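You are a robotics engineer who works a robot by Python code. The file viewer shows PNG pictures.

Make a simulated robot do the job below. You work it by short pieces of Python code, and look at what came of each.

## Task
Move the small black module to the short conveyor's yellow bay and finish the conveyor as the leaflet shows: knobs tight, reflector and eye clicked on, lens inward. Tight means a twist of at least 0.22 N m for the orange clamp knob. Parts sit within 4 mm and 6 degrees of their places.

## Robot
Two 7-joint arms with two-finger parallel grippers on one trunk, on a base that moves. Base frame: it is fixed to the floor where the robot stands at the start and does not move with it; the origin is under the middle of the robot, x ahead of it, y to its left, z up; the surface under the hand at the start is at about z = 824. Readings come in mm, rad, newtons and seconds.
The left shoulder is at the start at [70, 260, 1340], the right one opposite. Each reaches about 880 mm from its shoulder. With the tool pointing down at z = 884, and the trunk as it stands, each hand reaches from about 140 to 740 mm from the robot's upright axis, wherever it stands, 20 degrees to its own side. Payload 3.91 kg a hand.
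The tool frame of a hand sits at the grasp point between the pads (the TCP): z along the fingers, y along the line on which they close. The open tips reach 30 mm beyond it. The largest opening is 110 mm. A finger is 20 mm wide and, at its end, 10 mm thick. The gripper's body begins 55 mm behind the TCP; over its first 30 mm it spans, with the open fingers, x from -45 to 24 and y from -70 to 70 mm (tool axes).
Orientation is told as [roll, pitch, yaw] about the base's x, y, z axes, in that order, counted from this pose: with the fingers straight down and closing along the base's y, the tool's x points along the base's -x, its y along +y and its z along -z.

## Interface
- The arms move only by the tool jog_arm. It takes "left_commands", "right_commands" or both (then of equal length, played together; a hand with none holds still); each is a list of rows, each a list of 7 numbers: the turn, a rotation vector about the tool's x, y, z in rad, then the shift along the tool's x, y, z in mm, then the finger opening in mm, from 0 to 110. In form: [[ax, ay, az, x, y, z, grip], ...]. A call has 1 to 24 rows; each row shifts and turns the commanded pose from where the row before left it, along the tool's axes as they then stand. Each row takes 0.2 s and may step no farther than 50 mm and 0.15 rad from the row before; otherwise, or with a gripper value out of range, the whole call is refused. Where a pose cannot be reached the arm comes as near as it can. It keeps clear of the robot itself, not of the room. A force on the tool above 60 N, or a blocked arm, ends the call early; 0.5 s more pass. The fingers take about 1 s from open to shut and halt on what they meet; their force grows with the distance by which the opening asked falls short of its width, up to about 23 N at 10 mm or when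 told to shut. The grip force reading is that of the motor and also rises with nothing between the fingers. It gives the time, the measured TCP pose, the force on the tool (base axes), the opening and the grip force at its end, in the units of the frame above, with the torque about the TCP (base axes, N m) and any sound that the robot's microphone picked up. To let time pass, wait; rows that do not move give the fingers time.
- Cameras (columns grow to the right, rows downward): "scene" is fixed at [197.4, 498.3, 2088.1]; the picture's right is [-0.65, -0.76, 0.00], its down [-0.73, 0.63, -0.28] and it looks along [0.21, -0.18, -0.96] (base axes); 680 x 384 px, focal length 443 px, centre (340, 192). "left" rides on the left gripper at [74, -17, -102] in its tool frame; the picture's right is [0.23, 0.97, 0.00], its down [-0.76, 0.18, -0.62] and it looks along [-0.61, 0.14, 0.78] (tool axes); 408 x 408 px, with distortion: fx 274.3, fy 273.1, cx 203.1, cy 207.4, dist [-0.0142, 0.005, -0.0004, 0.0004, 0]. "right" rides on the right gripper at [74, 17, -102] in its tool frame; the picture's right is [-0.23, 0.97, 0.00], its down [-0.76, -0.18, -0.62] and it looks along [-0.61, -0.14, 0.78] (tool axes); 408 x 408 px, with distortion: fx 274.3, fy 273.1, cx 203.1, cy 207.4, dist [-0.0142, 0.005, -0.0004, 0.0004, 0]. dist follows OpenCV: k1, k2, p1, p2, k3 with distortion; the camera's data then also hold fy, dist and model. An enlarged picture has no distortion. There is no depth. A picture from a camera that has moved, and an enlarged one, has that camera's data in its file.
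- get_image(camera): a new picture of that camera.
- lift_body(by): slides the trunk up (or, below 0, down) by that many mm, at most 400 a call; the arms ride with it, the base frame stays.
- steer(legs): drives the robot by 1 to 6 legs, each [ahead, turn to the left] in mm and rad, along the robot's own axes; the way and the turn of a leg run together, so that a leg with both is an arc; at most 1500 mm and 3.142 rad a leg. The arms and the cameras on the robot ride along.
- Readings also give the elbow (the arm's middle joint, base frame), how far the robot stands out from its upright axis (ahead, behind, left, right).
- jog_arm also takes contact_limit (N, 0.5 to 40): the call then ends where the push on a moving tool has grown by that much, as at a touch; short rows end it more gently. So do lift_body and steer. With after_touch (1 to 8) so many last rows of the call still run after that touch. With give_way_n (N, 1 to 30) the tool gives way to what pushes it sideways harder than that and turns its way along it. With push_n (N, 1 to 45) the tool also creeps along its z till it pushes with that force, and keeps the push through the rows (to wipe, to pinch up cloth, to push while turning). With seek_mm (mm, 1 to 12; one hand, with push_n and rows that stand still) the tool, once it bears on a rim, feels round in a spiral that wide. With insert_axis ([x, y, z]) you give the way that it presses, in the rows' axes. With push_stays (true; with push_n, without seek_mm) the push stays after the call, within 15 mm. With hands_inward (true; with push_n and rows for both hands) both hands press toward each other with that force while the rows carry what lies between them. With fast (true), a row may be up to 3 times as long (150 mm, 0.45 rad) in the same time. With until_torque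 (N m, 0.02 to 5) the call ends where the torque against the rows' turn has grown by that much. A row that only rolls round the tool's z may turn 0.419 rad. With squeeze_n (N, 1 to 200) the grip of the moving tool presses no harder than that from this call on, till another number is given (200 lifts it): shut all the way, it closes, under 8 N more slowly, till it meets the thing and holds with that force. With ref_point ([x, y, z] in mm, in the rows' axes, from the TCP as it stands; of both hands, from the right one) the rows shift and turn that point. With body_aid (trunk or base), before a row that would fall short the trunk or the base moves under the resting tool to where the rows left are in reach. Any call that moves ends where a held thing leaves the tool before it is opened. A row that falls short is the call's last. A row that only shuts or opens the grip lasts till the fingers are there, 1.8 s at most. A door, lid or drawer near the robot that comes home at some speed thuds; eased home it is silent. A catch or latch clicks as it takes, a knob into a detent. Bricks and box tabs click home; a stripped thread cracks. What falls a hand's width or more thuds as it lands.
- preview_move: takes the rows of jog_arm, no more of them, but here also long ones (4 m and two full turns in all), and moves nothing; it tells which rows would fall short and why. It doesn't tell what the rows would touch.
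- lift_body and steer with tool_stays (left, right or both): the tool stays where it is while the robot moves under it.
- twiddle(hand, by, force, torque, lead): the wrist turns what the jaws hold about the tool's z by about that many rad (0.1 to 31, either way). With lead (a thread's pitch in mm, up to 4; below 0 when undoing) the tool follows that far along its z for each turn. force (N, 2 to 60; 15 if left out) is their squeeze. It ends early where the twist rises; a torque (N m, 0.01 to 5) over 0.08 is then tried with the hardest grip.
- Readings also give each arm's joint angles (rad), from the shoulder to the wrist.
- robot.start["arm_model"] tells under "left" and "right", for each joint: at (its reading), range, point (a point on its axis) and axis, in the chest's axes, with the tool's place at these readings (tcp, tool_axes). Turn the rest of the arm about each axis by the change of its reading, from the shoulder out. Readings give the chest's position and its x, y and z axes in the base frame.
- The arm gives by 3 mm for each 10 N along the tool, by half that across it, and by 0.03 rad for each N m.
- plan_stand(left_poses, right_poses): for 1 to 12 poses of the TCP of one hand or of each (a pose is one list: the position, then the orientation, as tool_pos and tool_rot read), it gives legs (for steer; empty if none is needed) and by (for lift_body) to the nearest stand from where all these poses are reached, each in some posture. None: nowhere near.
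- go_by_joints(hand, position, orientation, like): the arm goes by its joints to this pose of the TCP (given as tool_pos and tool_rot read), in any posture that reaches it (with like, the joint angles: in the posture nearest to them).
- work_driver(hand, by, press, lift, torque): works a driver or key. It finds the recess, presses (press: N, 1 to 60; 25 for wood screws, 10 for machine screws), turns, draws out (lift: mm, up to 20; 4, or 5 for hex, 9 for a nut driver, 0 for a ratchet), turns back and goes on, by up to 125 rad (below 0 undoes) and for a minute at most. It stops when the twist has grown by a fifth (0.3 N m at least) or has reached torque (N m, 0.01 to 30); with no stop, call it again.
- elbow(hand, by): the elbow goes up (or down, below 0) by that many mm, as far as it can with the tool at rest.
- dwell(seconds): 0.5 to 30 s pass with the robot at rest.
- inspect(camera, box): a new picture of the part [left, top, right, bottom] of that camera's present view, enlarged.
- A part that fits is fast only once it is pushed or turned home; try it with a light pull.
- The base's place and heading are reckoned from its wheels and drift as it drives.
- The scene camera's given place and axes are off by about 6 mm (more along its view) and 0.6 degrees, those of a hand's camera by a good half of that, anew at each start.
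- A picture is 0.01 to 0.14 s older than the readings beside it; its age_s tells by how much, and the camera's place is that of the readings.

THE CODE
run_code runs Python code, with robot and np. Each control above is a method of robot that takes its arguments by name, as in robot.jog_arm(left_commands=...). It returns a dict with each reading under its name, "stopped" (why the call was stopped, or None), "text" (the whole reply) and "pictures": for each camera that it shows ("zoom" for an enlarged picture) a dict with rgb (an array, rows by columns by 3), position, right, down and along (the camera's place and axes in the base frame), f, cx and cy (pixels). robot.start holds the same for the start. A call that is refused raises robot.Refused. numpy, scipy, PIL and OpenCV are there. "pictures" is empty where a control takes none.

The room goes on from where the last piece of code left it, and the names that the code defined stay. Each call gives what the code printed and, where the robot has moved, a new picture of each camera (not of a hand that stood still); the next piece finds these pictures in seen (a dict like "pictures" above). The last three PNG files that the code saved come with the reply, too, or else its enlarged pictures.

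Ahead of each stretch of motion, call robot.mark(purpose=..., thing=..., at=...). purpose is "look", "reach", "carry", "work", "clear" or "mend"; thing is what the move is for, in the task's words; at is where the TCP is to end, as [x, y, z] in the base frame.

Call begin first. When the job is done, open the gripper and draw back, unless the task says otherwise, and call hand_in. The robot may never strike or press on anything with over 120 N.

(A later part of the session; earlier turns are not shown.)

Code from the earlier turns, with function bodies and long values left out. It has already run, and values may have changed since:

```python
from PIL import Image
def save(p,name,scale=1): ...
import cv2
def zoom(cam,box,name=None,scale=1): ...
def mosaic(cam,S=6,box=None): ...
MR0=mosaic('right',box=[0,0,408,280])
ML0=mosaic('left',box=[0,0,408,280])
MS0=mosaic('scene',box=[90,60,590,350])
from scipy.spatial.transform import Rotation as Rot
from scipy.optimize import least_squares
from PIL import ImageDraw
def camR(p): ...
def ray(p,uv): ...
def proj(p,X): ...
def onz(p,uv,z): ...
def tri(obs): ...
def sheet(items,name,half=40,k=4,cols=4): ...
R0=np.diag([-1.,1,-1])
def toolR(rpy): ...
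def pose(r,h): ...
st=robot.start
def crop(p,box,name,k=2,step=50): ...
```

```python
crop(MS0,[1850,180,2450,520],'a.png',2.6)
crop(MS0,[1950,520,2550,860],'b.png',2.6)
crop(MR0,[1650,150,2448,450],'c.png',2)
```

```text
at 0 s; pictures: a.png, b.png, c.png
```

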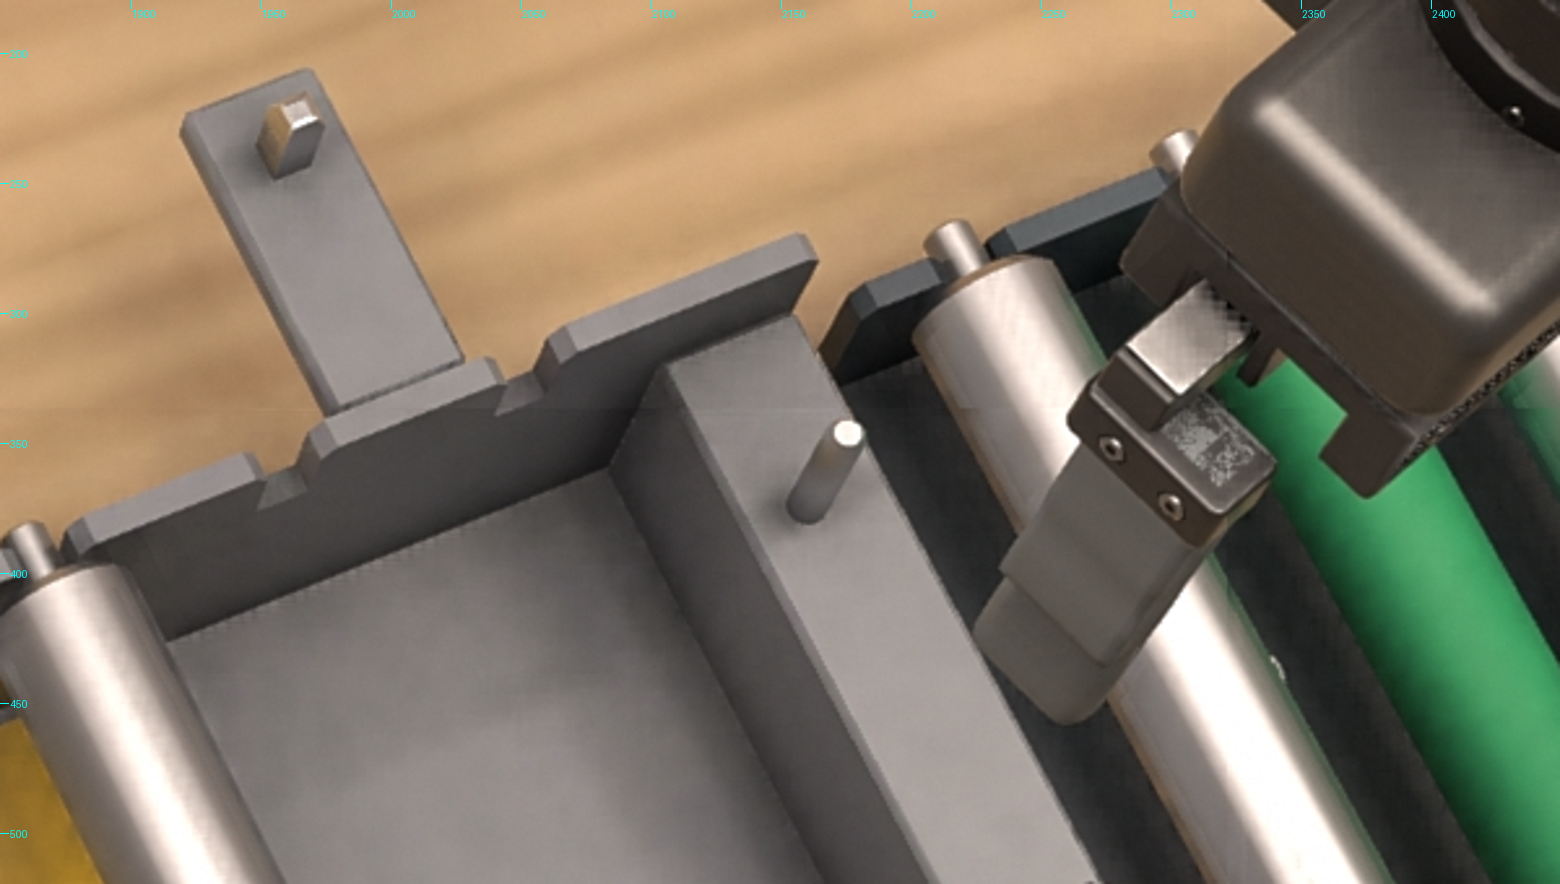

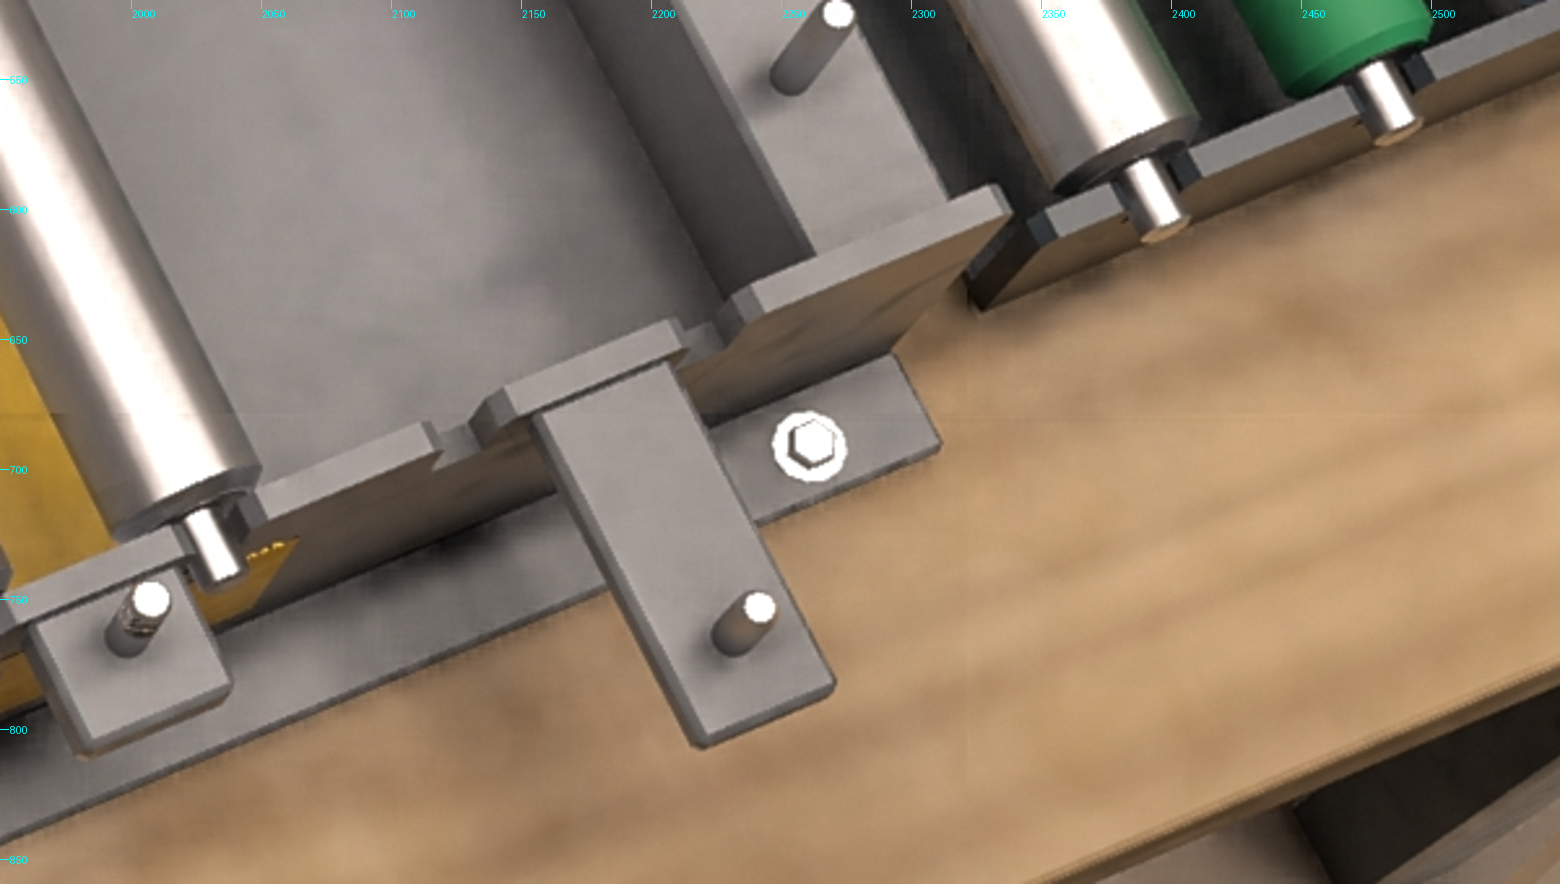

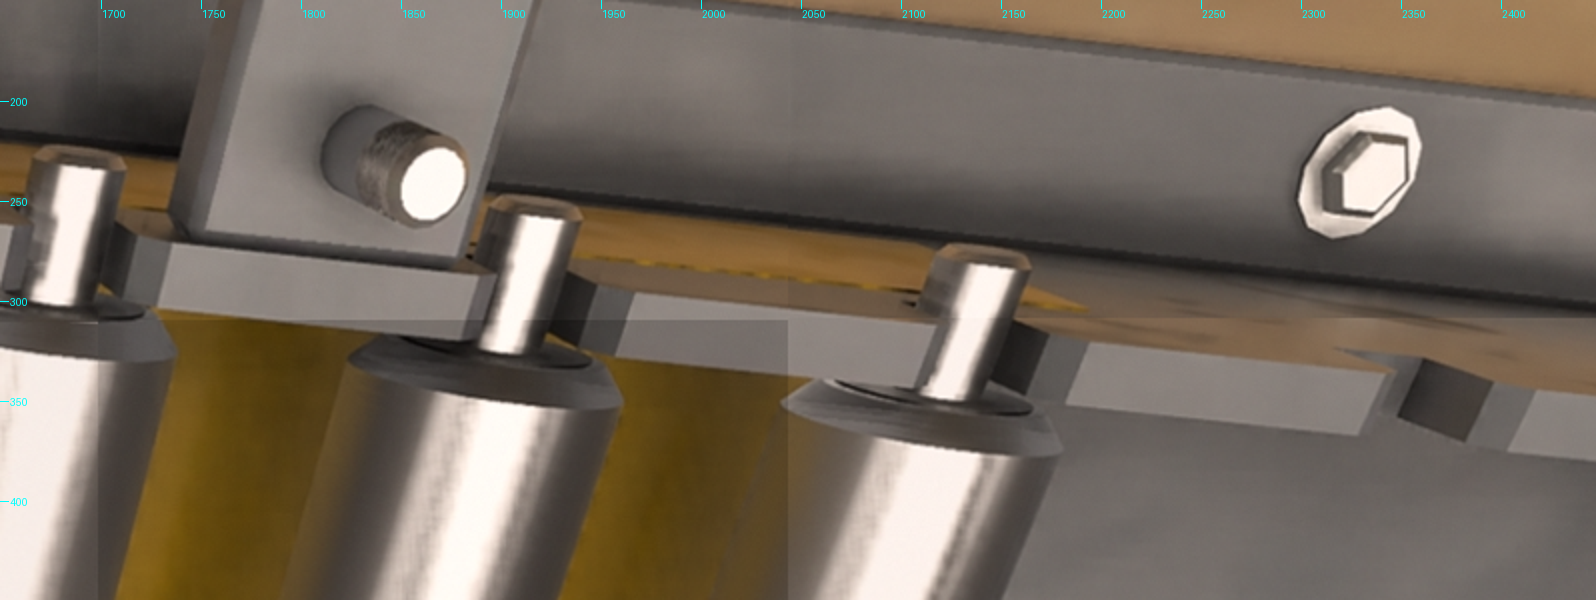

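```python
VIEWS={}; OBS=[]
def addview(name,p,r=None,stand=0):
    v={k:p[k] for k in ('f','cx','cy','position','right','down','along','cam')}
    v['rgb']=p['rgb']; v['stand']=stand
    if r is not None and p['cam']!='scene': v['tool']=pose(r,p['cam']); v['width']=r[p['cam']+'_gripper_width']
    VIEWS[name]=v; return v
addview('S0',MS0);addview('R0',MR0,st);addview('L0',ML0,st)
def addobs(view,d,org=(0,0),k=1.,sig=1.,half=True):
    for n,uv in d.items():
        o=0.5/k-0.5 if half else 0
        OBS.append((view,n,np.array(org)+np.array(uv,float)/k+o,sig))
def W(side,items):
    d={}
    for n,(a,b) in items.items(): d[f'w{side}o_{n}']=a; d[f'w{side}i_{n}']=b   # (outer, inner)
    return d
def Wr(side,items): return W(side,{n:(b,a) for n,(a,b) in items.items()})
addobs('R0',W('N',{'ER':((82,372),(81,441)),'12R':((558,423),(554,490)),'12L':((723,441),(718,508)),'11R':((1039,474),(1032,540)),'11L':((1201,492),(1192,557)),'10R':((1513,525),(1501,589))}),(900,0),2)
addobs('R0',Wr('F',{'ER':((100,249),(99,287)),'12R':((456,277),(453,316)),'12L':((580,286),(577,325)),'11R':((821,305),(816,343)),'11L':((939,314),(933,352)),'10R':((1178,333),(1171,370)),'10L':((1297,343),(1289,380)),'9R':((1529,361),(1519,397))}),(900,850),2)
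addobs('R0',{'postF':(658,711)},(900,850),2)
addobs('R0',W('N',{'10L':((171,241),(158,307)),'9R':((476,275),(462,340)),'9L':((635,292),(616,356)),'8L':((1088,343),(1064,404)),'7R':((1386,374),(1360,435)),'7L':((1535,391),(1506,451))}),(1650,150),2)
addobs('L0',Wr('F',{'6R':((74,67),(67,96)),'6L':((168,115),(163,143)),'5R':((349,206),(343,233)),'5L':((436,251),(428,277)),'3R':((831,448),(821,473)),'3L':((904,484),(894,508)),'2R':((1043,554),(1032,578)),'2L':((1110,589),(1098,612)),'1R':((1235,653),(1222,675)),'1L':((1297,684),(1284,706)),'EL':((1463,768),(1450,789))}),(0,450),1,1.5)
addobs('L0',{'studFL':(703,532),'rivFR':(739,345),'rivFL':(1037,500)},(0,450),1)
addobs('L0',W('N',{'3L':((315,82),(279,148)),'2R':((600,299),(561,365)),'2L':((738,406),(698,468)),'1R':((992,602),(951,658)),'1L':((1114,698),(1074,750)),'EL':((1441,951),(1402,998))}),(1200,0),1.7)
addobs('L0',{'boltL':(1159,587),'rivNL':(420,450)},(1200,0),1.7)
addobs('S0',W('F',{'5L':((187,523),(198,552)),'5R':((271,490),(283,519)),'6L':((439,424),(452,452)),'6R':((524,391),(537,418)),'7L':((691,323),(705,351)),'7R':((774,290),(788,318)),'8L':((940,226),(954,253)),'8R':((1022,194),(1036,221)),'9L':((1186,127),(1201,155)),'9R':((1269,94),(1283,122))}),(1300,380),2.6,.7)
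addobs('S0',Wr('N',{'4R':((274,609),(287,641)),'5L':((448,538),(463,569)),'5R':((535,502),(549,533)),'6L':((710,429),(724,461)),'6R':((796,394),(810,425)),'7L':((968,322),(983,353)),'7R':((1053,286),(1069,316)),'8R':((1309,180),(1324,209))}),(1350,720),2.6,.7)
addobs('S0',{'studNL':(127,738),'rivNR':(117,595)},(1350,720),2.6,.7)
addobs('S0',W('F',{'10R':((82,519),(97,544)),'11L':((244,453),(259,479)),'11R':((324,422),(339,447)),'12L':((484,357),(500,383)),'12R':((563,326),(579,352)),'ER':((797,234),(814,260))}),(1850,180),2.6,.7)
addobs('S0',{'postF':(297,108)},(1850,180),2.6,.7)
addobs('S0',Wr('N',{'10R':((254,491),(269,520)),'11L':((421,421),(438,450)),'11R':((503,387),(520,416)),'12L':((668,319),(686,348)),'12R':((749,286),(766,314)),'ER':((991,184),(1009,212))}),(1950,520),2.6,.7)
addobs('S0',{'postN':(759,607)},(1950,520),2.6,.7)
addobs('S0',dict(boltR=(2261,691.25),boltM=(1693.2,928.8),pinN=(2272,524.5),pinF=(2175.75,346.25),studNR=(2007.75,750),studFR=(1815.75,363.5),holeR=(1702.25,251.5),holeL=(1520,322.75),k1=(899.25,471.5),k2=(632,585.5),k3=(717.25,693.75)),sig=.6)
addobs('R0',dict(boltR=(1075.25,96.5),boltM=(2329.5,236),pinN=(1002.45,438.8),pinF=(998.7,866.25),studNR=(1866.2,241.55),studFR=(1609.8,1124.25),holeR=(1537.95,1275.5),holeL=(1827.45,1294.8)),sig=.7)
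addobs('L0',dict(k1=(969.05,1402.75),k2=(1350.75,1549.7),k3=(1419.25,1398.95)))
addobs('L0',dict(rivNR=(1087.45,4.5)),sig=3)
addobs('R0',{'fg+-':(621,1071.3),'fg--':(701.5,1223.5),'fg++':(1794.2,830.3)},sig=2)
addobs('L0',{'fg+-':(613.5,795.5),'fg--':(613.5,986.3),'fg++':(1815.3,1051.5),'fg-+':(1730.8,1208.3)},sig=2)
# parameters: name -> [value, prior, sigma]
PAR={}
def par(n,v,s=1e3): PAR[n]=[float(v),float(v),s]
for n,v in dict(x0=450,y0=190,psi=-1.89,ztop=890,pitch=46,hw=8,vin=85,vout=92,uER=300,uEL=-300,usR=140,usL=-140,vs=106,zs=918,up=290,vp=50,zp=908,ubR=280,ubM=0,ubL=-280,vb=-105,upo=230,vpoF=150,vpoN=-150,zpo=900,zk=838,zh=862,zriv=912,mu=-160,mv=0,mru=25,mrv=70).items(): par(n,v)
par('zb',829,2.); par('fa',9.3,1.);par('fb',0,.5);par('fc',30,.5)
for n,(x,y) in dict(k1=(797,386),k2=(831,524),k3=(757,526),holeR=(613,4),holeL=(644,100)).items(): par(n+'x',x);par(n+'y',y)
for c,(sr,stt) in dict(scene=(.008,5),left=(.005,2.5),right=(.005,2.5)).items():
    for i in range(3): par(f'{c}r{i}',0,sr);par(f'{c}t{i}',0,stt)
def viewpar(v,sr=.0007,stt=.3):
    for i in range(3): par(f'{v}r{i}',0,sr);par(f'{v}t{i}',0,stt)
viewpar('R0');viewpar('L0')
def vals(): return {k:v[0] for k,v in PAR.items()}
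def C2W(q,u,v,z):
    c,s=np.cos(q['psi']),np.sin(q['psi']); return np.array([q['x0']+c*u-s*v,q['y0']+s*u+c*v,z])
def W2C(q,X):
    c,s=np.cos(q['psi']),np.sin(q['psi']); d=np.array(X,float)[:2]-[q['x0'],q['y0']]
    return np.array([c*d[0]+s*d[1],-s*d[0]+c*d[1],X[2]])
def point(q,n):
    if n[0]=='w' and n[3]=='_':
        v=(q['vin'] if n[2]=='i' else q['vout'])*(1 if n[1]=='F' else -1); t=n[4:]
        u=q['u'+t] if t[0]=='E' else (int(t[:-1])-6.5)*q['pitch']+(q['hw'] if t[-1]=='R' else -q['hw'])
        return C2W(q,u,v,q['ztop'])
    sg=lambda c:1 if c in 'FR' else -1
    if n[:4]=='stud': return C2W(q,q['us'+n[5]],sg(n[4])*q['vs'],q['zs'])
    if n[:3]=='pin': return C2W(q,q['up'],sg(n[3])*q['vp'],q['zp'])
    if n[:4]=='bolt': return C2W(q,q['ub'+n[4]],q['vb'],q['zb'])
    if n[:4]=='post': return C2W(q,q['upo'],q['vpo'+n[4]],q['zpo'])
    if n[:3]=='riv': return C2W(q,q['mu']+sg(n[4])*q['mru'],q['mv']+sg(n[3])*q['mrv'],q['zriv'])
    if n[0]=='k' and len(n)==2: return np.array([q[n+'x'],q[n+'y'],q['zk']])
    if n[:4]=='hole': return np.array([q[n+'x'],q[n+'y'],q['zh']])
    return np.array([q[n+'x'],q[n+'y'],q[n+'z']])
def standT(q,s):
    if s==0: return np.eye(3),np.zeros(3)
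    Rz=Rot.from_rotvec([q[f'st{s}a'],q[f'st{s}b'],q[f'st{s}r']]).as_matrix(); c=np.array([q[f'st{s}cx'],q[f'st{s}cy'],850])
    return Rz,c-Rz@c+[q[f'st{s}x'],q[f'st{s}y'],q[f'st{s}z']]
def corr(p,q=None,name=None,world=True):
    q=q or vals(); c=p['cam']; R=camR(p)
    P=p['position']+R@[q[f'{c}t{i}'] for i in range(3)]; R=R@Rot.from_rotvec([q[f'{c}r{i}'] for i in range(3)]).as_matrix()
    if name and name+'r0' in q:
        P=P+[q[f'{name}t{i}'] for i in range(3)]; R=Rot.from_rotvec([q[f'{name}r{i}'] for i in range(3)]).as_matrix()@R
    if world and c!='scene':
        A,b=standT(q,p.get('stand',0)); P=A@P+b;R=A@R
    o=dict(p); o.update(position=P,right=R[:,0],down=R[:,1],along=R[:,2],R=R); return o
def fproj(p,X):
    t=(X-p['position'])@p['R']; return np.array([p['cx']+p['f']*t[0]/t[2],p['cy']+p['f']*t[1]/t[2]])
def resid(q):
    cv={n:corr(v,q,n) for n,v in VIEWS.items()}; out=[]
    for vn,n,uv,sig in OBS:
        if n[:2]=='fg':
            v=VIEWS[vn];P,R=v['tool']; X=P+R@[(1 if n[2]=='+' else -1)*q['fa'],(1 if n[3]=='+' else -1)*(v['width']/2+q['fb']),q['fc']]
            out.append((fproj(corr(v,q,None,False),X)-uv)/sig)
        else: out.append((fproj(cv[vn],point(q,n))-uv)/sig)
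    return np.array(out)
def solve(show=True,thr=2.5):
    global Q,SD
    names=list(PAR); x0=np.array([PAR[n][0] for n in names]); pr=np.array([PAR[n][1] for n in names]); sg=np.array([PAR[n][2] for n in names])
    sc=np.minimum(sg,1.); sc[names.index('psi')]=.002
    f=lambda x: np.concatenate([resid(dict(zip(names,x0+x*sc))).ravel(),(x0+x*sc-pr)/sg])
    s=least_squares(f,np.zeros(len(names)),loss='soft_l1',f_scale=2.,diff_step=None,max_nfev=25)
    for n,v in zip(names,x0+s.x*sc): PAR[n][0]=v
    Q=vals(); SD=dict(zip(names,np.sqrt(np.diag(np.linalg.inv(s.jac.T@s.jac)))*sc))
    r=resid(Q); print('rms',np.sqrt((r**2).mean()))
    for o,e in zip(OBS,r):
        if np.linalg.norm(e)>thr: print('  out',o[0],o[1],e*o[3])
    if show: print('; '.join(f"{n}={Q[n]:.4g}~{SD[n]:.2g}" for n in names if n[:2] not in VIEWS and n[:3] not in VIEWS))
solve()
```

```text
rms 1.8867677414496848
  out R0 postF [-5.36 -1.42]
  out L0 wFi_3R [0.74 3.91]
  out L0 wFi_3L [0.28 4.92]
  out L0 wFi_2R [-1.71  4.81]
  out L0 wFi_2L [-2.18  3.75]
  out L0 wFi_1R [-1.3   3.95]
  out L0 wFi_1L [-2.07  4.19]
  out L0 wFi_EL [-1.44  5.19]
  out L0 rivFL [-9.36 -4.  ]
  out L0 boltL [-12.45 -13.6 ]
  out L0 rivNL [-14.66  -1.88]
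  out S0 rivNR [-2.86 -4.67]
  out S0 postF [-3.67 -1.3 ]
  out S0 postN [-0.66  4.62]
  out S0 boltR [ 2.71 -1.22]
  out S0 boltM [ 4.79 -2.16]
  out S0 holeR [-2.54 -0.08]
  out S0 holeL [-4.16  0.22]
x0=455.7~0.92; y0=205.8~0.92; psi=-1.887~0.0013; ztop=899~1.6; pitch=49.5~0.15; hw=8.325~0.036; vin=87.05~0.26; vout=92.97~0.28; uER=328.7~0.97; uEL=-328.3~1; usR=148.6~0.45; usL=-148.8~0.48; vs=102.9~0.32; zs=923.8~1.6; up=314.8~0.93; vp=49.45~0.18; zp=908.6~1.6; ubR=306~0.93; ubM=1.657~0.83; ubL=-300.6~3.8; vb=-105~0.38; upo=248.8~1.1; vpoF=150~1.6; vpoN=-144.9~1.5; zpo=909.1~2.7; zk=835.3~2.1; zh=866.6~2.2; zriv=910.2~11; mu=-171.7~0.8; mv=-2.579~3.4; mru=31.4~1.1; mrv=71.35~2.6; zb=827~1.8; fa=9.129~0.12; fb=-1.769~0.54; fc=29.89~0.5; k1x=791.3~1.7; k1y=382.7~1.5; k2x=830.2~1.8; k2y=519.8~1.9; k3x=756.6~1.6; k3y=521.5~1.8; holeRx=605.9~1.6; holeRy=11.86~0.92; holeLx=637~1.8; holeLy=106.7~1; scener0=-0.003733~0.0014; scenet0=6.383~2.2; scener1=-0.0047~0.0017; scenet1=-1.579~1.8; scener2=0.006745~0.0013; scenet2=15.95~3.2; leftr0=-0.0002982~0.0019; leftt0=2.463~0.33; leftr1=-0.01104~0.0019; leftt1=-2.649~0.44; leftr2=-0.003729~0.0012; leftt2=2.085~1.5; rightr0=-0.0009151~0.0015; rightt0=-0.203~0.3; rightr1=0.01~0.0016; rightt1=-5.1~0.41; rightr2=0.0006682~0.0012; rightt2=-0.03598~1.5
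at 0 s; pictures: none, as the robot has not moved
```

```python
def solve(show=True,thr=2.5,iters=12):
    global Q,SD
    names=list(PAR); x=np.array([PAR[n][0] for n in names]); pr=np.array([PAR[n][1] for n in names]); sg=np.array([PAR[n][2] for n in names])
    sc=np.minimum(sg,1.); sc[names.index('psi')]=.002
    f=lambda x: resid(dict(zip(names,x))).ravel()
    for it in range(iters):
        r=f(x); J=np.zeros((len(r),len(x)))
        for i in range(len(x)):
            y=x.copy(); y[i]+=sc[i]*1e-3; J[:,i]=(f(y)-r)/1e-3
        w=np.repeat(1/np.sqrt(1+(r.reshape(-1,2)**2).sum(1)/6.),2) if it>0 else np.ones(len(r))
        A=np.vstack([J*np.sqrt(w)[:,None],np.diag(sc/sg)]); b=np.concatenate([r*np.sqrt(w),(x-pr)/sg])
        dx=np.linalg.lstsq(A,-b,rcond=None)[0]; x=x+dx*sc
        if it>0 and np.abs(dx).max()<.02: break
    for n,v in zip(names,x): PAR[n][0]=v
    Q=vals(); SD=dict(zip(names,np.sqrt(np.diag(np.linalg.inv(A.T@A)))*sc))
    r=resid(Q); print('its',it,'rms',np.sqrt((r**2).mean()))
    for o,e in zip(OBS,r):
        if np.linalg.norm(e)>thr: print('  out',o[0],o[1],e*o[3])
    if show: print('; '.join(f"{n}={Q[n]:.4g}~{SD[n]:.2g}" for n in names if n[:-2] not in VIEWS))
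solve()
```

```text
its 3 rms 0.6568762334506132
  out L0 wFi_3L [1.27 4.1 ]
x0=453.4~0.66; y0=207~0.31; psi=-1.886~0.00098; ztop=899.8~1.1; pitch=49.99~0.065; hw=8.399~0.027; vin=87.83~0.13; vout=93.81~0.14; uER=332~0.45; uEL=-332.1~0.5; usR=150~0.22; usL=-150.1~0.25; vs=103.9~0.17; zs=924.9~1.1; up=317.8~0.43; vp=49.9~0.13; zp=910~1.1; ubR=309.8~0.47; ubM=0.1255~0.25; ubL=-309.9~0.56; vb=-105.8~0.18; upo=250.2~0.4; vpoF=147.2~0.52; vpoN=-145.3~0.4; zpo=916.4~1.3; zk=841.8~1.5; zh=869.5~1.2; zriv=900.8~2.6; mu=-174.9~0.28; mv=0.1572~0.74; mru=33.93~0.27; mrv=74.96~0.55; zb=823.5~1.2; fa=9.459~0.1; fb=0.04661~0.35; fc=29.73~0.48; k1x=787~1.2; k1y=386.1~0.64; k2x=826.1~1.3; k2y=523~0.81; k3x=752.6~1.2; k3y=524.7~0.76; holeRx=602.9~0.89; holeRy=11.17~0.5; holeLx=633.7~0.89; holeLy=106.2~0.46; scener0=-0.004878~0.0012; scenet0=-1.3~1.8; scener1=0.001668~0.0015; scenet1=-0.3622~1.5; scener2=0.005477~0.00098; scenet2=4.185~1.5; leftr0=-0.00161~0.0016; leftt0=1.615~0.27; leftr1=-0.005816~0.0014; leftt1=-2.101~0.39; leftr2=-0.001122~0.001; leftt2=-2.944~0.97; rightr0=0.0009365~0.0014; rightt0=-0.05609~0.26; rightr1=0.008946~0.0013; rightt1=-4.093~0.38; rightr2=-0.001227~0.001; rightt2=-5.597~0.98
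at 0 s; pictures: none, as the robot has not moved
```

```python
for n,v in dict(pitch=50,vin=88,vout=94,usR=150,usL=-150,vs=104,up=318,vp=50,ubR=310,ubL=-310,ubM=0,vb=-106,upo=250,vpoF=146,vpoN=-146,uER=332,uEL=-332).items(): par(n,v,.05 if n in('pitch',) else .25)
par('pitch',50,.005); PAR['zb'][2]=5.
solve()
def CV(n): return corr(VIEWS[n],Q,n)
def cw(u,v,z): return C2W(Q,u,v,z)
def wc(X): return W2C(Q,X)
def ortho(p,box,z,k=3,name=None,step=10,lines=()):
    u0,v0,u1,v1=box; Wd,Hd=int((u1-u0)*k),int((v1-v0)*k)
    uu,vv=np.meshgrid(u0+np.arange(Wd)/k,v1-np.arange(Hd)/k)
    X=np.moveaxis(C2W(Q,uu,vv,np.full_like(uu,z)),0,-1); m=proj(p,X).astype(np.float32)
    im=Image.fromarray(cv2.remap(np.asarray(p['rgb']).astype(np.uint8),m[...,0],m[...,1],cv2.INTER_CUBIC)); d=ImageDraw.Draw(im)
    for u in range(int(np.ceil(u0/step))*step,int(u1),step):
        big=u%(5*step)==0; d.line([(u-u0)*k,0,(u-u0)*k,12 if big else 5],fill='cyan')
        if big: d.text(((u-u0)*k+2,12),str(u),fill='cyan')
    for v in range(int(np.ceil(v0/step))*step,int(v1),step):
        big=v%(5*step)==0; d.line([0,(v1-v)*k,12 if big else 5,(v1-v)*k],fill='cyan')
        if big: d.text((14,(v1-v)*k-5),str(v),fill='cyan')
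    for a in lines: d.line([((u-u0)*k,(v1-v)*k) for u,v in a],fill='red')
    if name: im.save(name)
    return im
def overlay(p,lines,name,box=None,k=1,pts=()):
    H,Wd=p['rgb'].shape[:2]; box=box or [0,0,Wd,H]
    im=Image.fromarray(np.asarray(p['rgb']).astype(np.uint8)).crop(box); im=im.resize((int(im.width*k),int(im.height*k)),Image.BICUBIC); d=ImageDraw.Draw(im)
    T=lambda X:(proj(p,np.array(X))-box[:2]+.5)*k-.5
    for L in lines: d.line([tuple(a) for a in T(L)],fill='red')
    for X in pts:
        a=T(X); d.line([a[0]-6,a[1],a[0]+6,a[1]],fill='lime'); d.line([a[0],a[1]-6,a[0],a[1]+6],fill='lime')
    if name: im.save(name)
    return im
ortho(CV('R0'),[40,-130,640,130],Q['ztop']-5,2.5,'a.png')
ortho(CV('S0'),[40,-130,680,130],Q['ztop']-5,2.4,'b.png')
ortho(CV('L0'),[-340,-130,-60,130],Q['zriv'],4,'c.png')
```

```text
its 3 rms 0.668682097845261
  out L0 wFi_3R [1.7  3.36]
  out L0 wFi_3L [1.23 4.15]
x0=453.9~0.62; y0=206.9~0.3; psi=-1.886~0.00097; ztop=898.6~0.94; pitch=50~0.0048; hw=8.401~0.025; vin=87.87~0.05; vout=93.86~0.052; uER=332.1~0.11; uEL=-332.1~0.15; usR=150~0.1; usL=-150.1~0.14; vs=103.9~0.096; zs=923.7~0.96; up=317.9~0.11; vp=49.93~0.098; zp=908.8~0.99; ubR=309.9~0.15; ubM=0.02142~0.17; ubL=-310~0.19; vb=-105.9~0.098; upo=250~0.17; vpoF=146.2~0.22; vpoN=-145.9~0.2; zpo=916.5~1.1; zk=840.3~1.5; zh=868.3~1; zriv=899.6~2.5; mu=-175~0.18; mv=0.1468~0.74; mru=33.94~0.27; mrv=74.99~0.54; zb=822~1; fa=9.408~0.1; fb=-0.2724~0.36; fc=29.92~0.48; k1x=787.9~1.1; k1y=386.1~0.56; k2x=827~1.1; k2y=523.2~0.66; k3x=753.5~1; k3y=524.9~0.61; holeRx=603.5~0.75; holeRy=11.07~0.43; holeLx=634.3~0.74; holeLy=106.2~0.44; scener0=-0.005~0.0012; scenet0=-0.9557~1.7; scener1=0.00114~0.0014; scenet1=-0.5785~1.5; scener2=0.005473~0.00097; scenet2=4.774~1.1; leftr0=-0.001657~0.0015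; leftt0=1.625~0.25; leftr1=-0.005909~0.0014; leftt1=-2.361~0.4; leftr2=-0.001347~0.00099; leftt2=-1.873~1; rightr0=0.0008776~0.0013; rightt0=-0.005493~0.25; rightr1=0.008716~0.0013; rightt1=-4.341~0.39; rightr2=-0.001485~0.001; rightt2=-4.547~1
at 0 s; pictures: a.png, b.png, c.png
```

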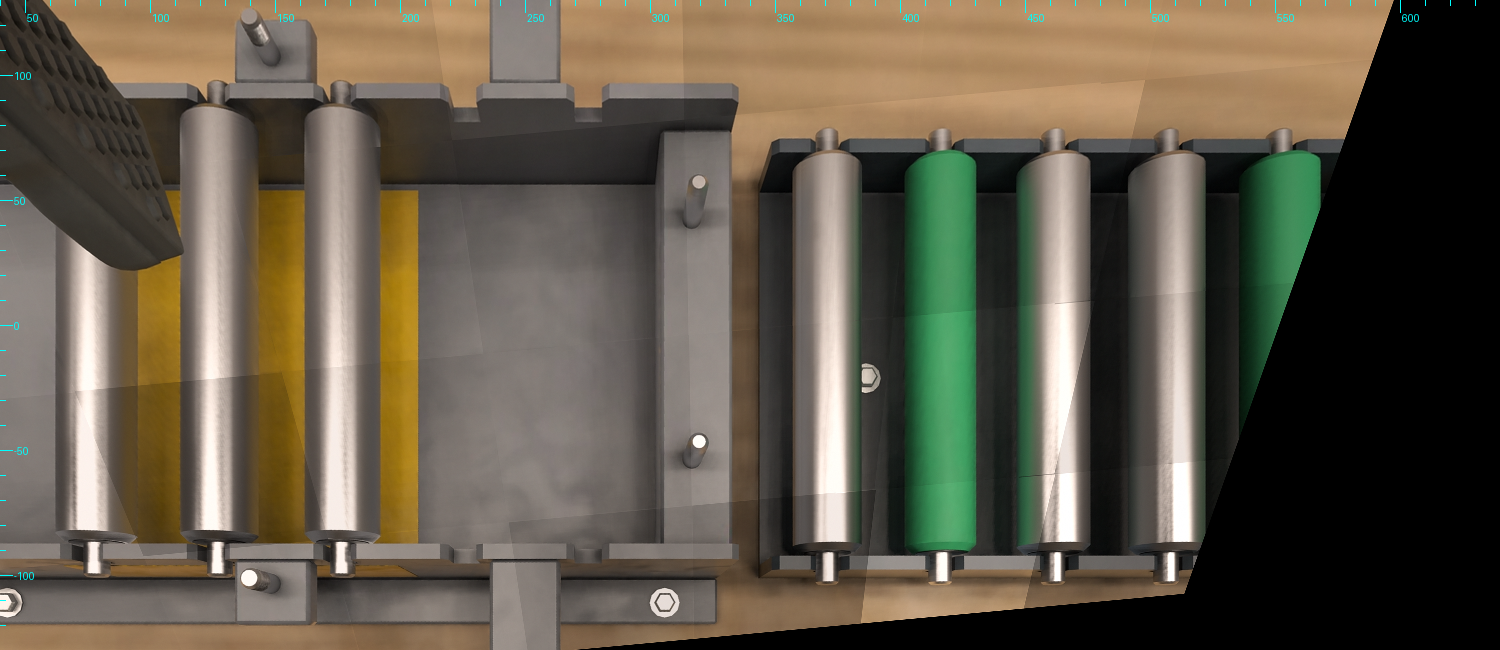

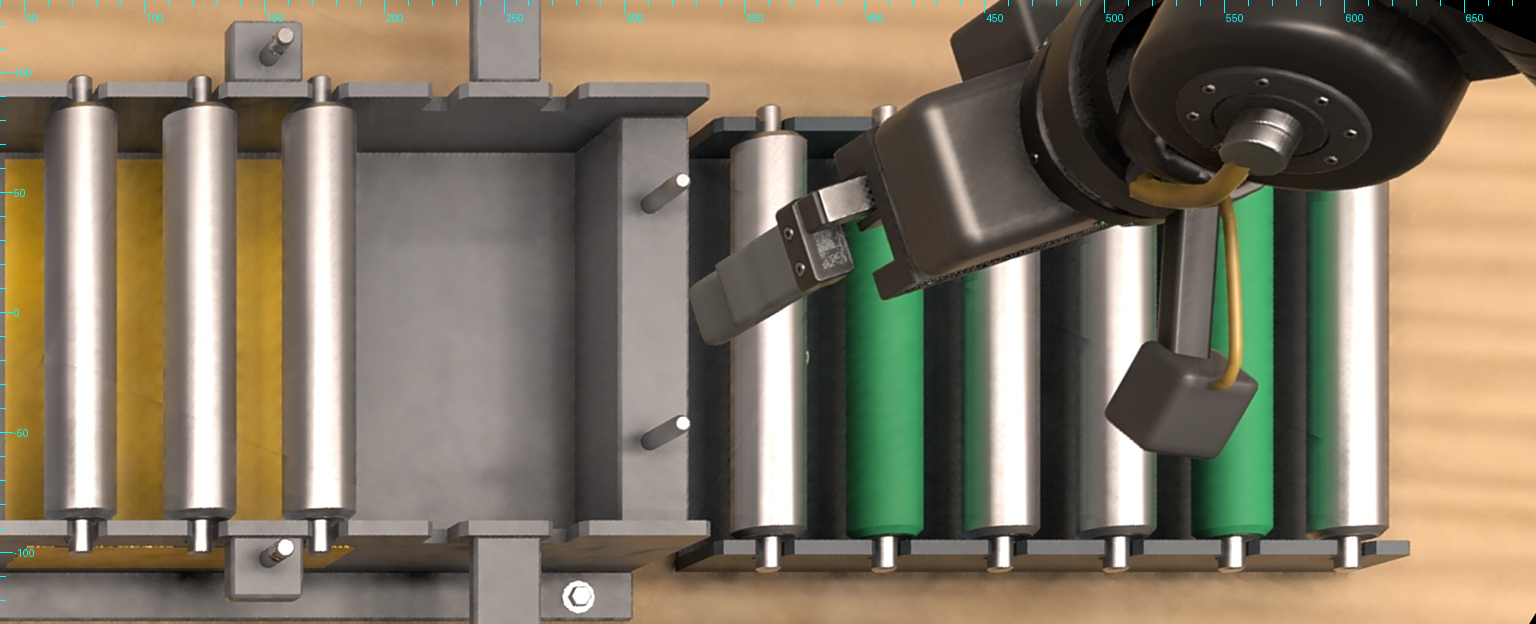

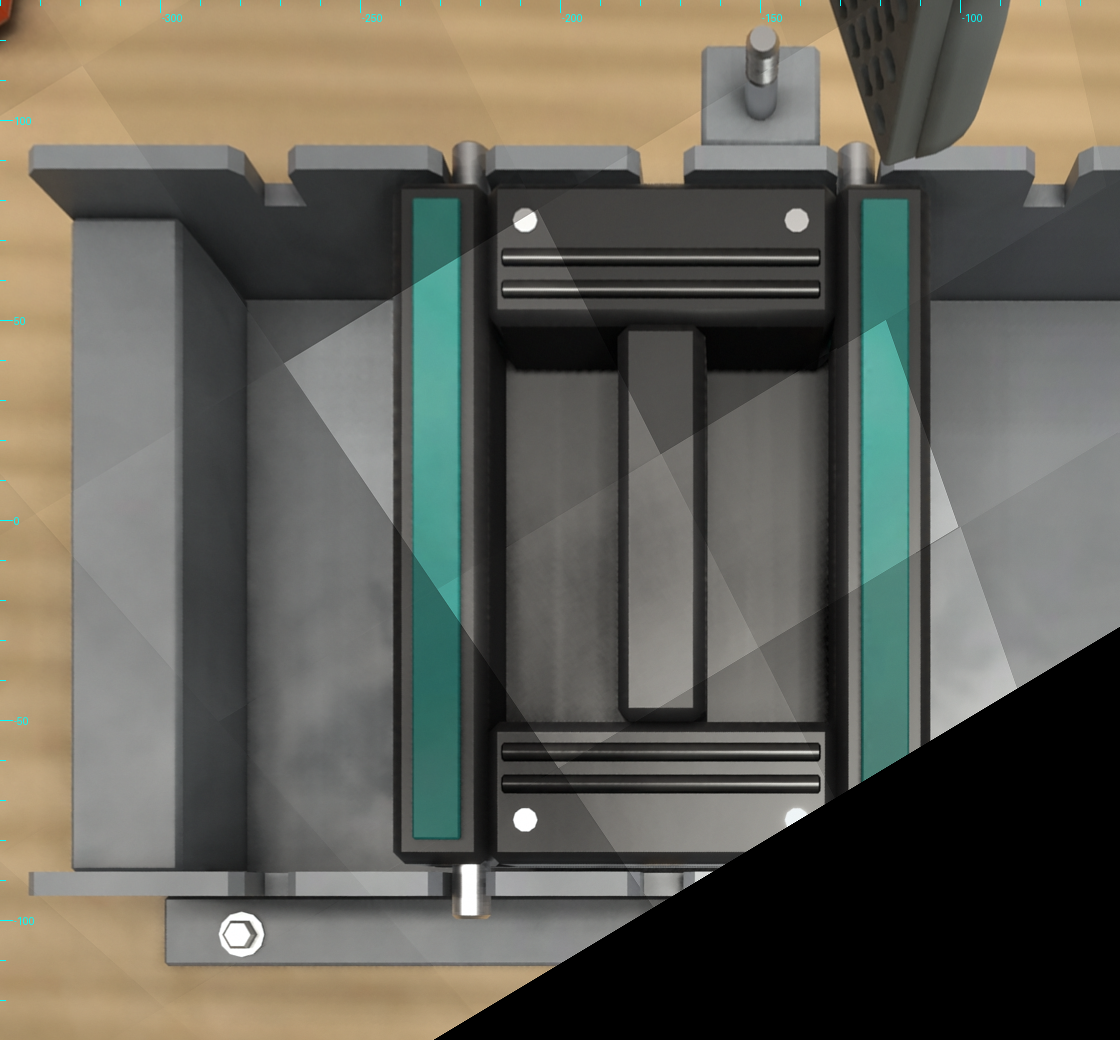

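```python
def toolplane(vn,uv,ax,val):
    v=VIEWS[vn];P,R=v['tool'];c=corr(v,Q,None,False)
    o=R.T@(c['position']-P); d=R.T@ray(c,uv); return o+d*(val-o[ax])/d[ax]
for uv in [(612,793),(571,783),(520,776),(490,785),(420,855),(383,917),(350,922),(290,919),(225,985),(170,1055),(100,1115),(0,1215)]:
    print(uv,toolplane('L0',uv,0,10),toolplane('L0',uv,0,7))
print('cams',wc(CV('L0')['position']),wc(CV('R0')['position']),wc(CV('S0')['position']))
ortho(CV('S0'),[-700,-220,-300,480],850,2,'a.png')
ortho(CV('S0'),[-340,-220,700,480],824,1.4,'b.png')
ortho(CV('R0'),[40,100,300,260],Q['zh'],5,'c.png')
print(wc([0,0,0]),wc([70,260,1340]),wc([70,-260,1340]), wc(st['left_tool_pos']),wc(st['right_tool_pos']))
```

```text
(612, 793) [ 10.   -54.68  29.47] [  7.   -56.37  35.35]
(571, 783) [ 10.   -58.1   29.71] [  7.   -59.94  35.61]
(520, 776) [ 10.   -62.02  29.06] [  7.   -64.04  34.92]
(490, 785) [ 10.   -63.53  26.42] [  7.   -65.62  32.16]
(420, 855) [ 10.   -64.12  13.15] [  7.   -66.23  18.3 ]
(383, 917) [ 10.   -63.12   3.65] [  7.   -65.19   8.37]
(350, 922) [ 10.   -64.77   2.18] [  7.   -66.91   6.84]
(290, 919) [ 10.   -68.3    1.08] [  7.   -70.61   5.69]
(225, 985) [ 10.   -68.43  -8.07] [  7.   -70.74  -3.87]
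(170, 1055) [ 10.   -67.86 -16.35] [  7.   -70.14 -12.53]
(100, 1115) [ 10.   -68.49 -23.06] [  7.   -70.8  -19.54]
(0, 1215) [ 10.   -68.69 -32.58] [  7.   -71.01 -29.48]
cams [-155.46  -94.05 1216.7 ] [ 281.56 -138.86 1294.28] [-197.67 -332.14 2083.67]
[ 337.44 -367.41    0.  ] [  68.55 -381.47 1340.  ] [ 562.92 -220.25 1340.  ] [-195.54  -26.14 1115.  ] [ 275.07  -57.47 1191.2 ]
at 0 s; pictures: a.png, b.png, c.png
```

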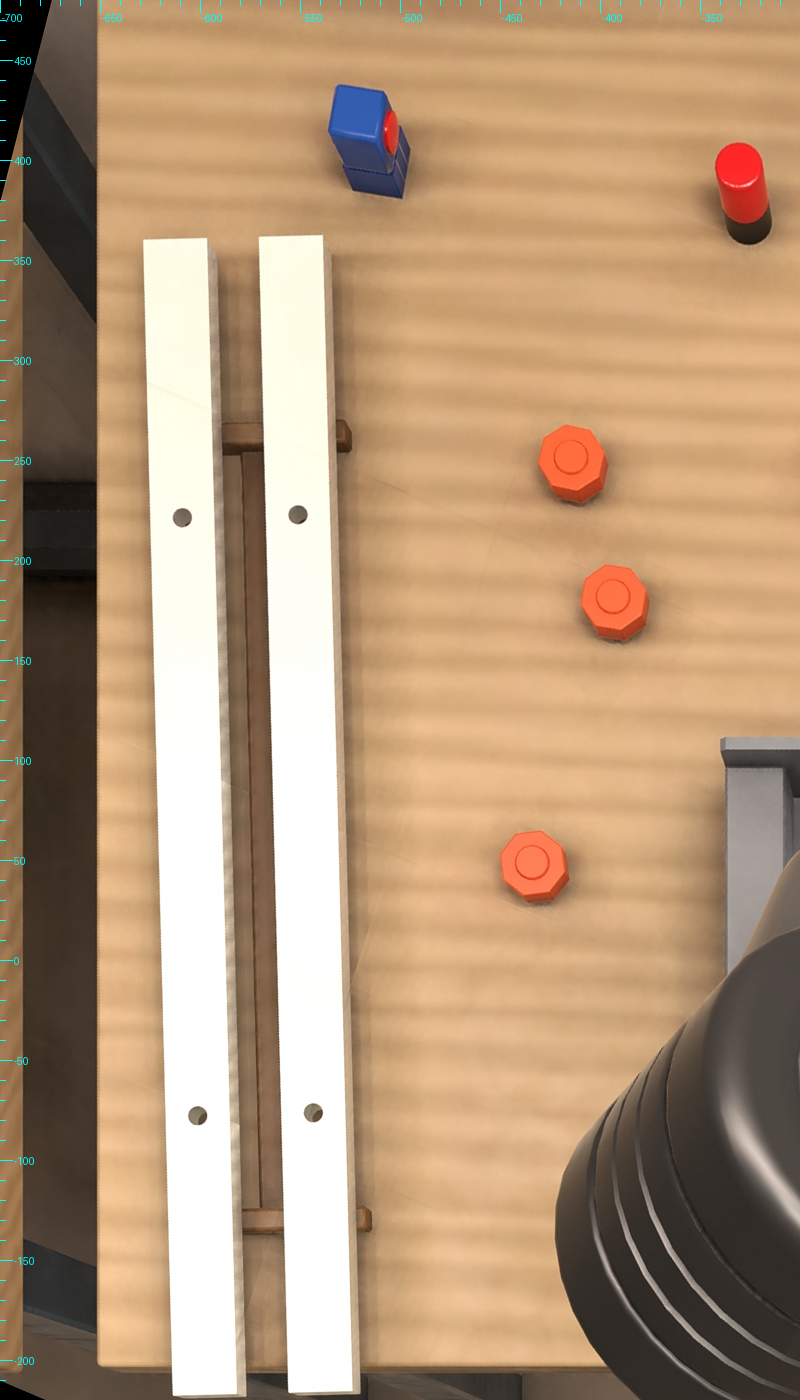

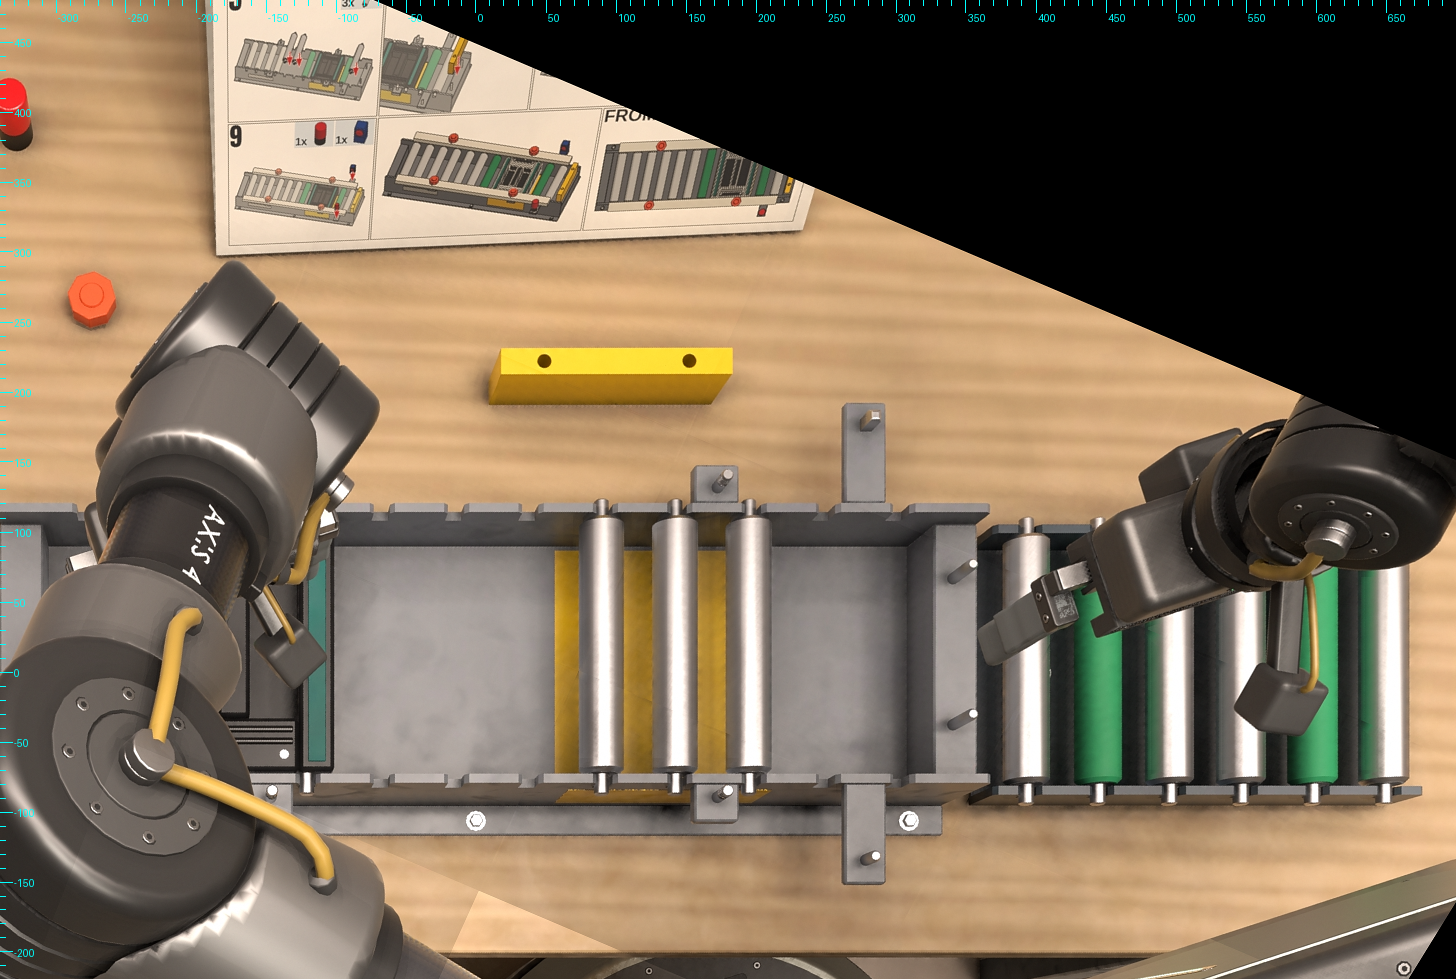

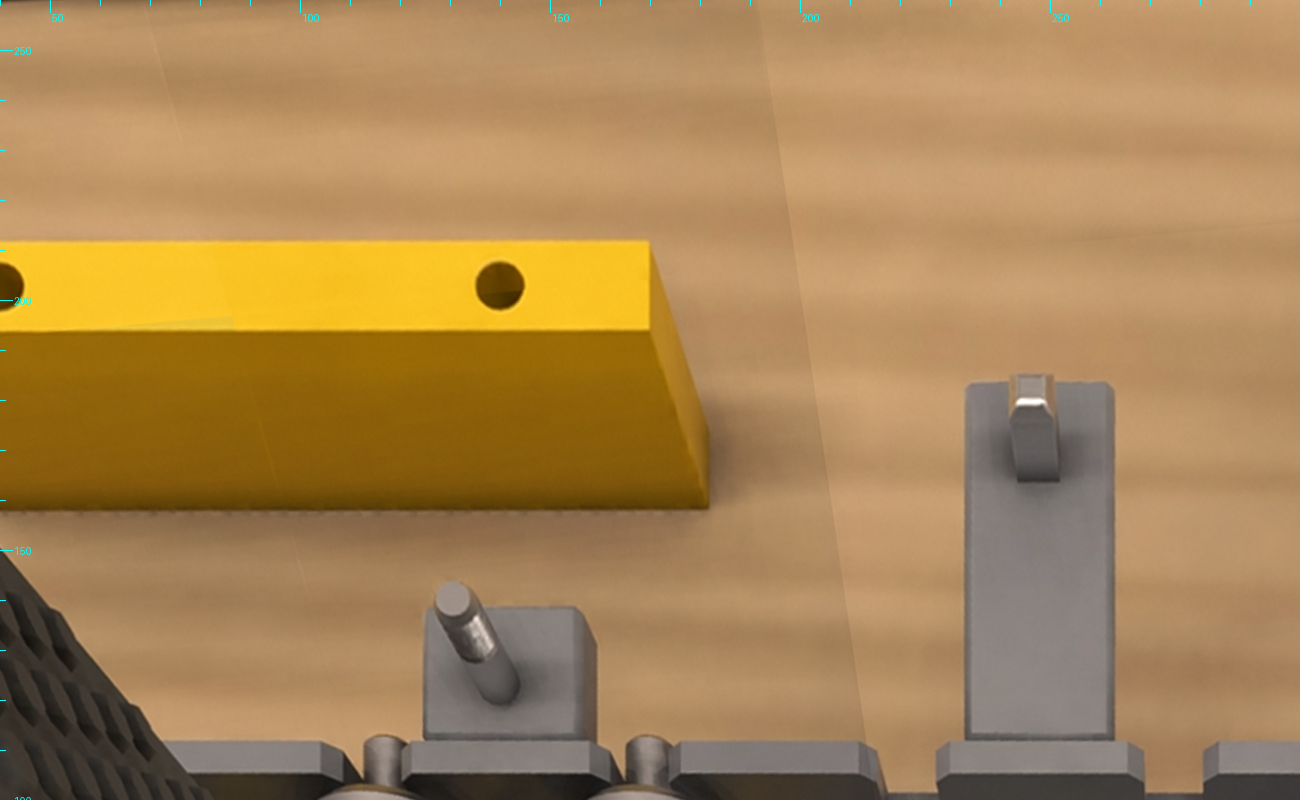

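```python
LAST=dict(robot.start); STAND=0
def upd(r):
    LAST.update({k:v for k,v in r.items() if k!='pictures'}); return r
def cur(h): return pose(LAST,h)
def yawR(a): return Rot.from_rotvec([0,0,a]).as_matrix()@R0
def B(u,v,z):   # conveyor coordinates -> the robot's present reckoned frame
    A,b=standT(Q,STAND); return A.T@(cw(u,v,z)-b)
def unB(X):
    A,b=standT(Q,STAND); return wc(A@np.array(X,float)+b)
def BR(a=0.):   # tool down, closing along u, camera on the near side, then turned by a
    A,b=standT(Q,STAND); return A.T@yawR(Q['psi']+np.pi/2+a)
def torows(P0,Ra,poses):
    rows=[];P,R=P0,Ra
    for Pn,Rn,g in poses:
        rows.append([*Rot.from_matrix(R.T@Rn).as_rotvec(),*(R.T@(Pn-P)),float(g)]); P,R=Pn,Rn
    return [[float(a) for a in r] for r in rows]
def prev(h,poses):
    r=robot.preview_move(**{h+'_commands':torows(*cur(h),poses)}); return r
r=prev('left',[(B(75,0,1000),BR(),42),(B(75,0,907),BR(),42),(B(-275,0,907),BR(),42),(B(175,0,907),BR(),42)])
print(r)
r=prev('right',[(B(428,0,1000),BR(),42),(B(628,0,875),BR(),42),(B(225,0,907),BR(),42),(B(90,203,890),BR(),42)])
print(r['text'])
```

```text
{'stopped': None, 'text': 'left hand would fall short: row 1, 2, 3, 4 (row 1: joint 1, 2 at its end (1 is at the shoulder); short by 146.0 mm and 0.157 rad; another posture of the arm reaches the last pose; with body_aid the robot looks for a place from which the rows are in reach)', 'left hand would fall short': 'row 1, 2, 3, 4 (row 1: joint 1, 2 at its end (1 is at the shoulder); short by 146.0 mm and 0.157 rad; another posture of the arm reaches the last pose; with body_aid the robot looks for a place from which the rows are in reach)', 'pictures': {}}
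right hand would fall short: row 2, 3, 4 (row 2: joint 7 at its end (1 is at the shoulder); short by 81.0 mm and 0.0 rad; the last pose is in reach with the trunk moved by -50.0 mm; with body_aid the robot looks for a place from which the rows are in reach)
at 0 s; pictures: scene
```

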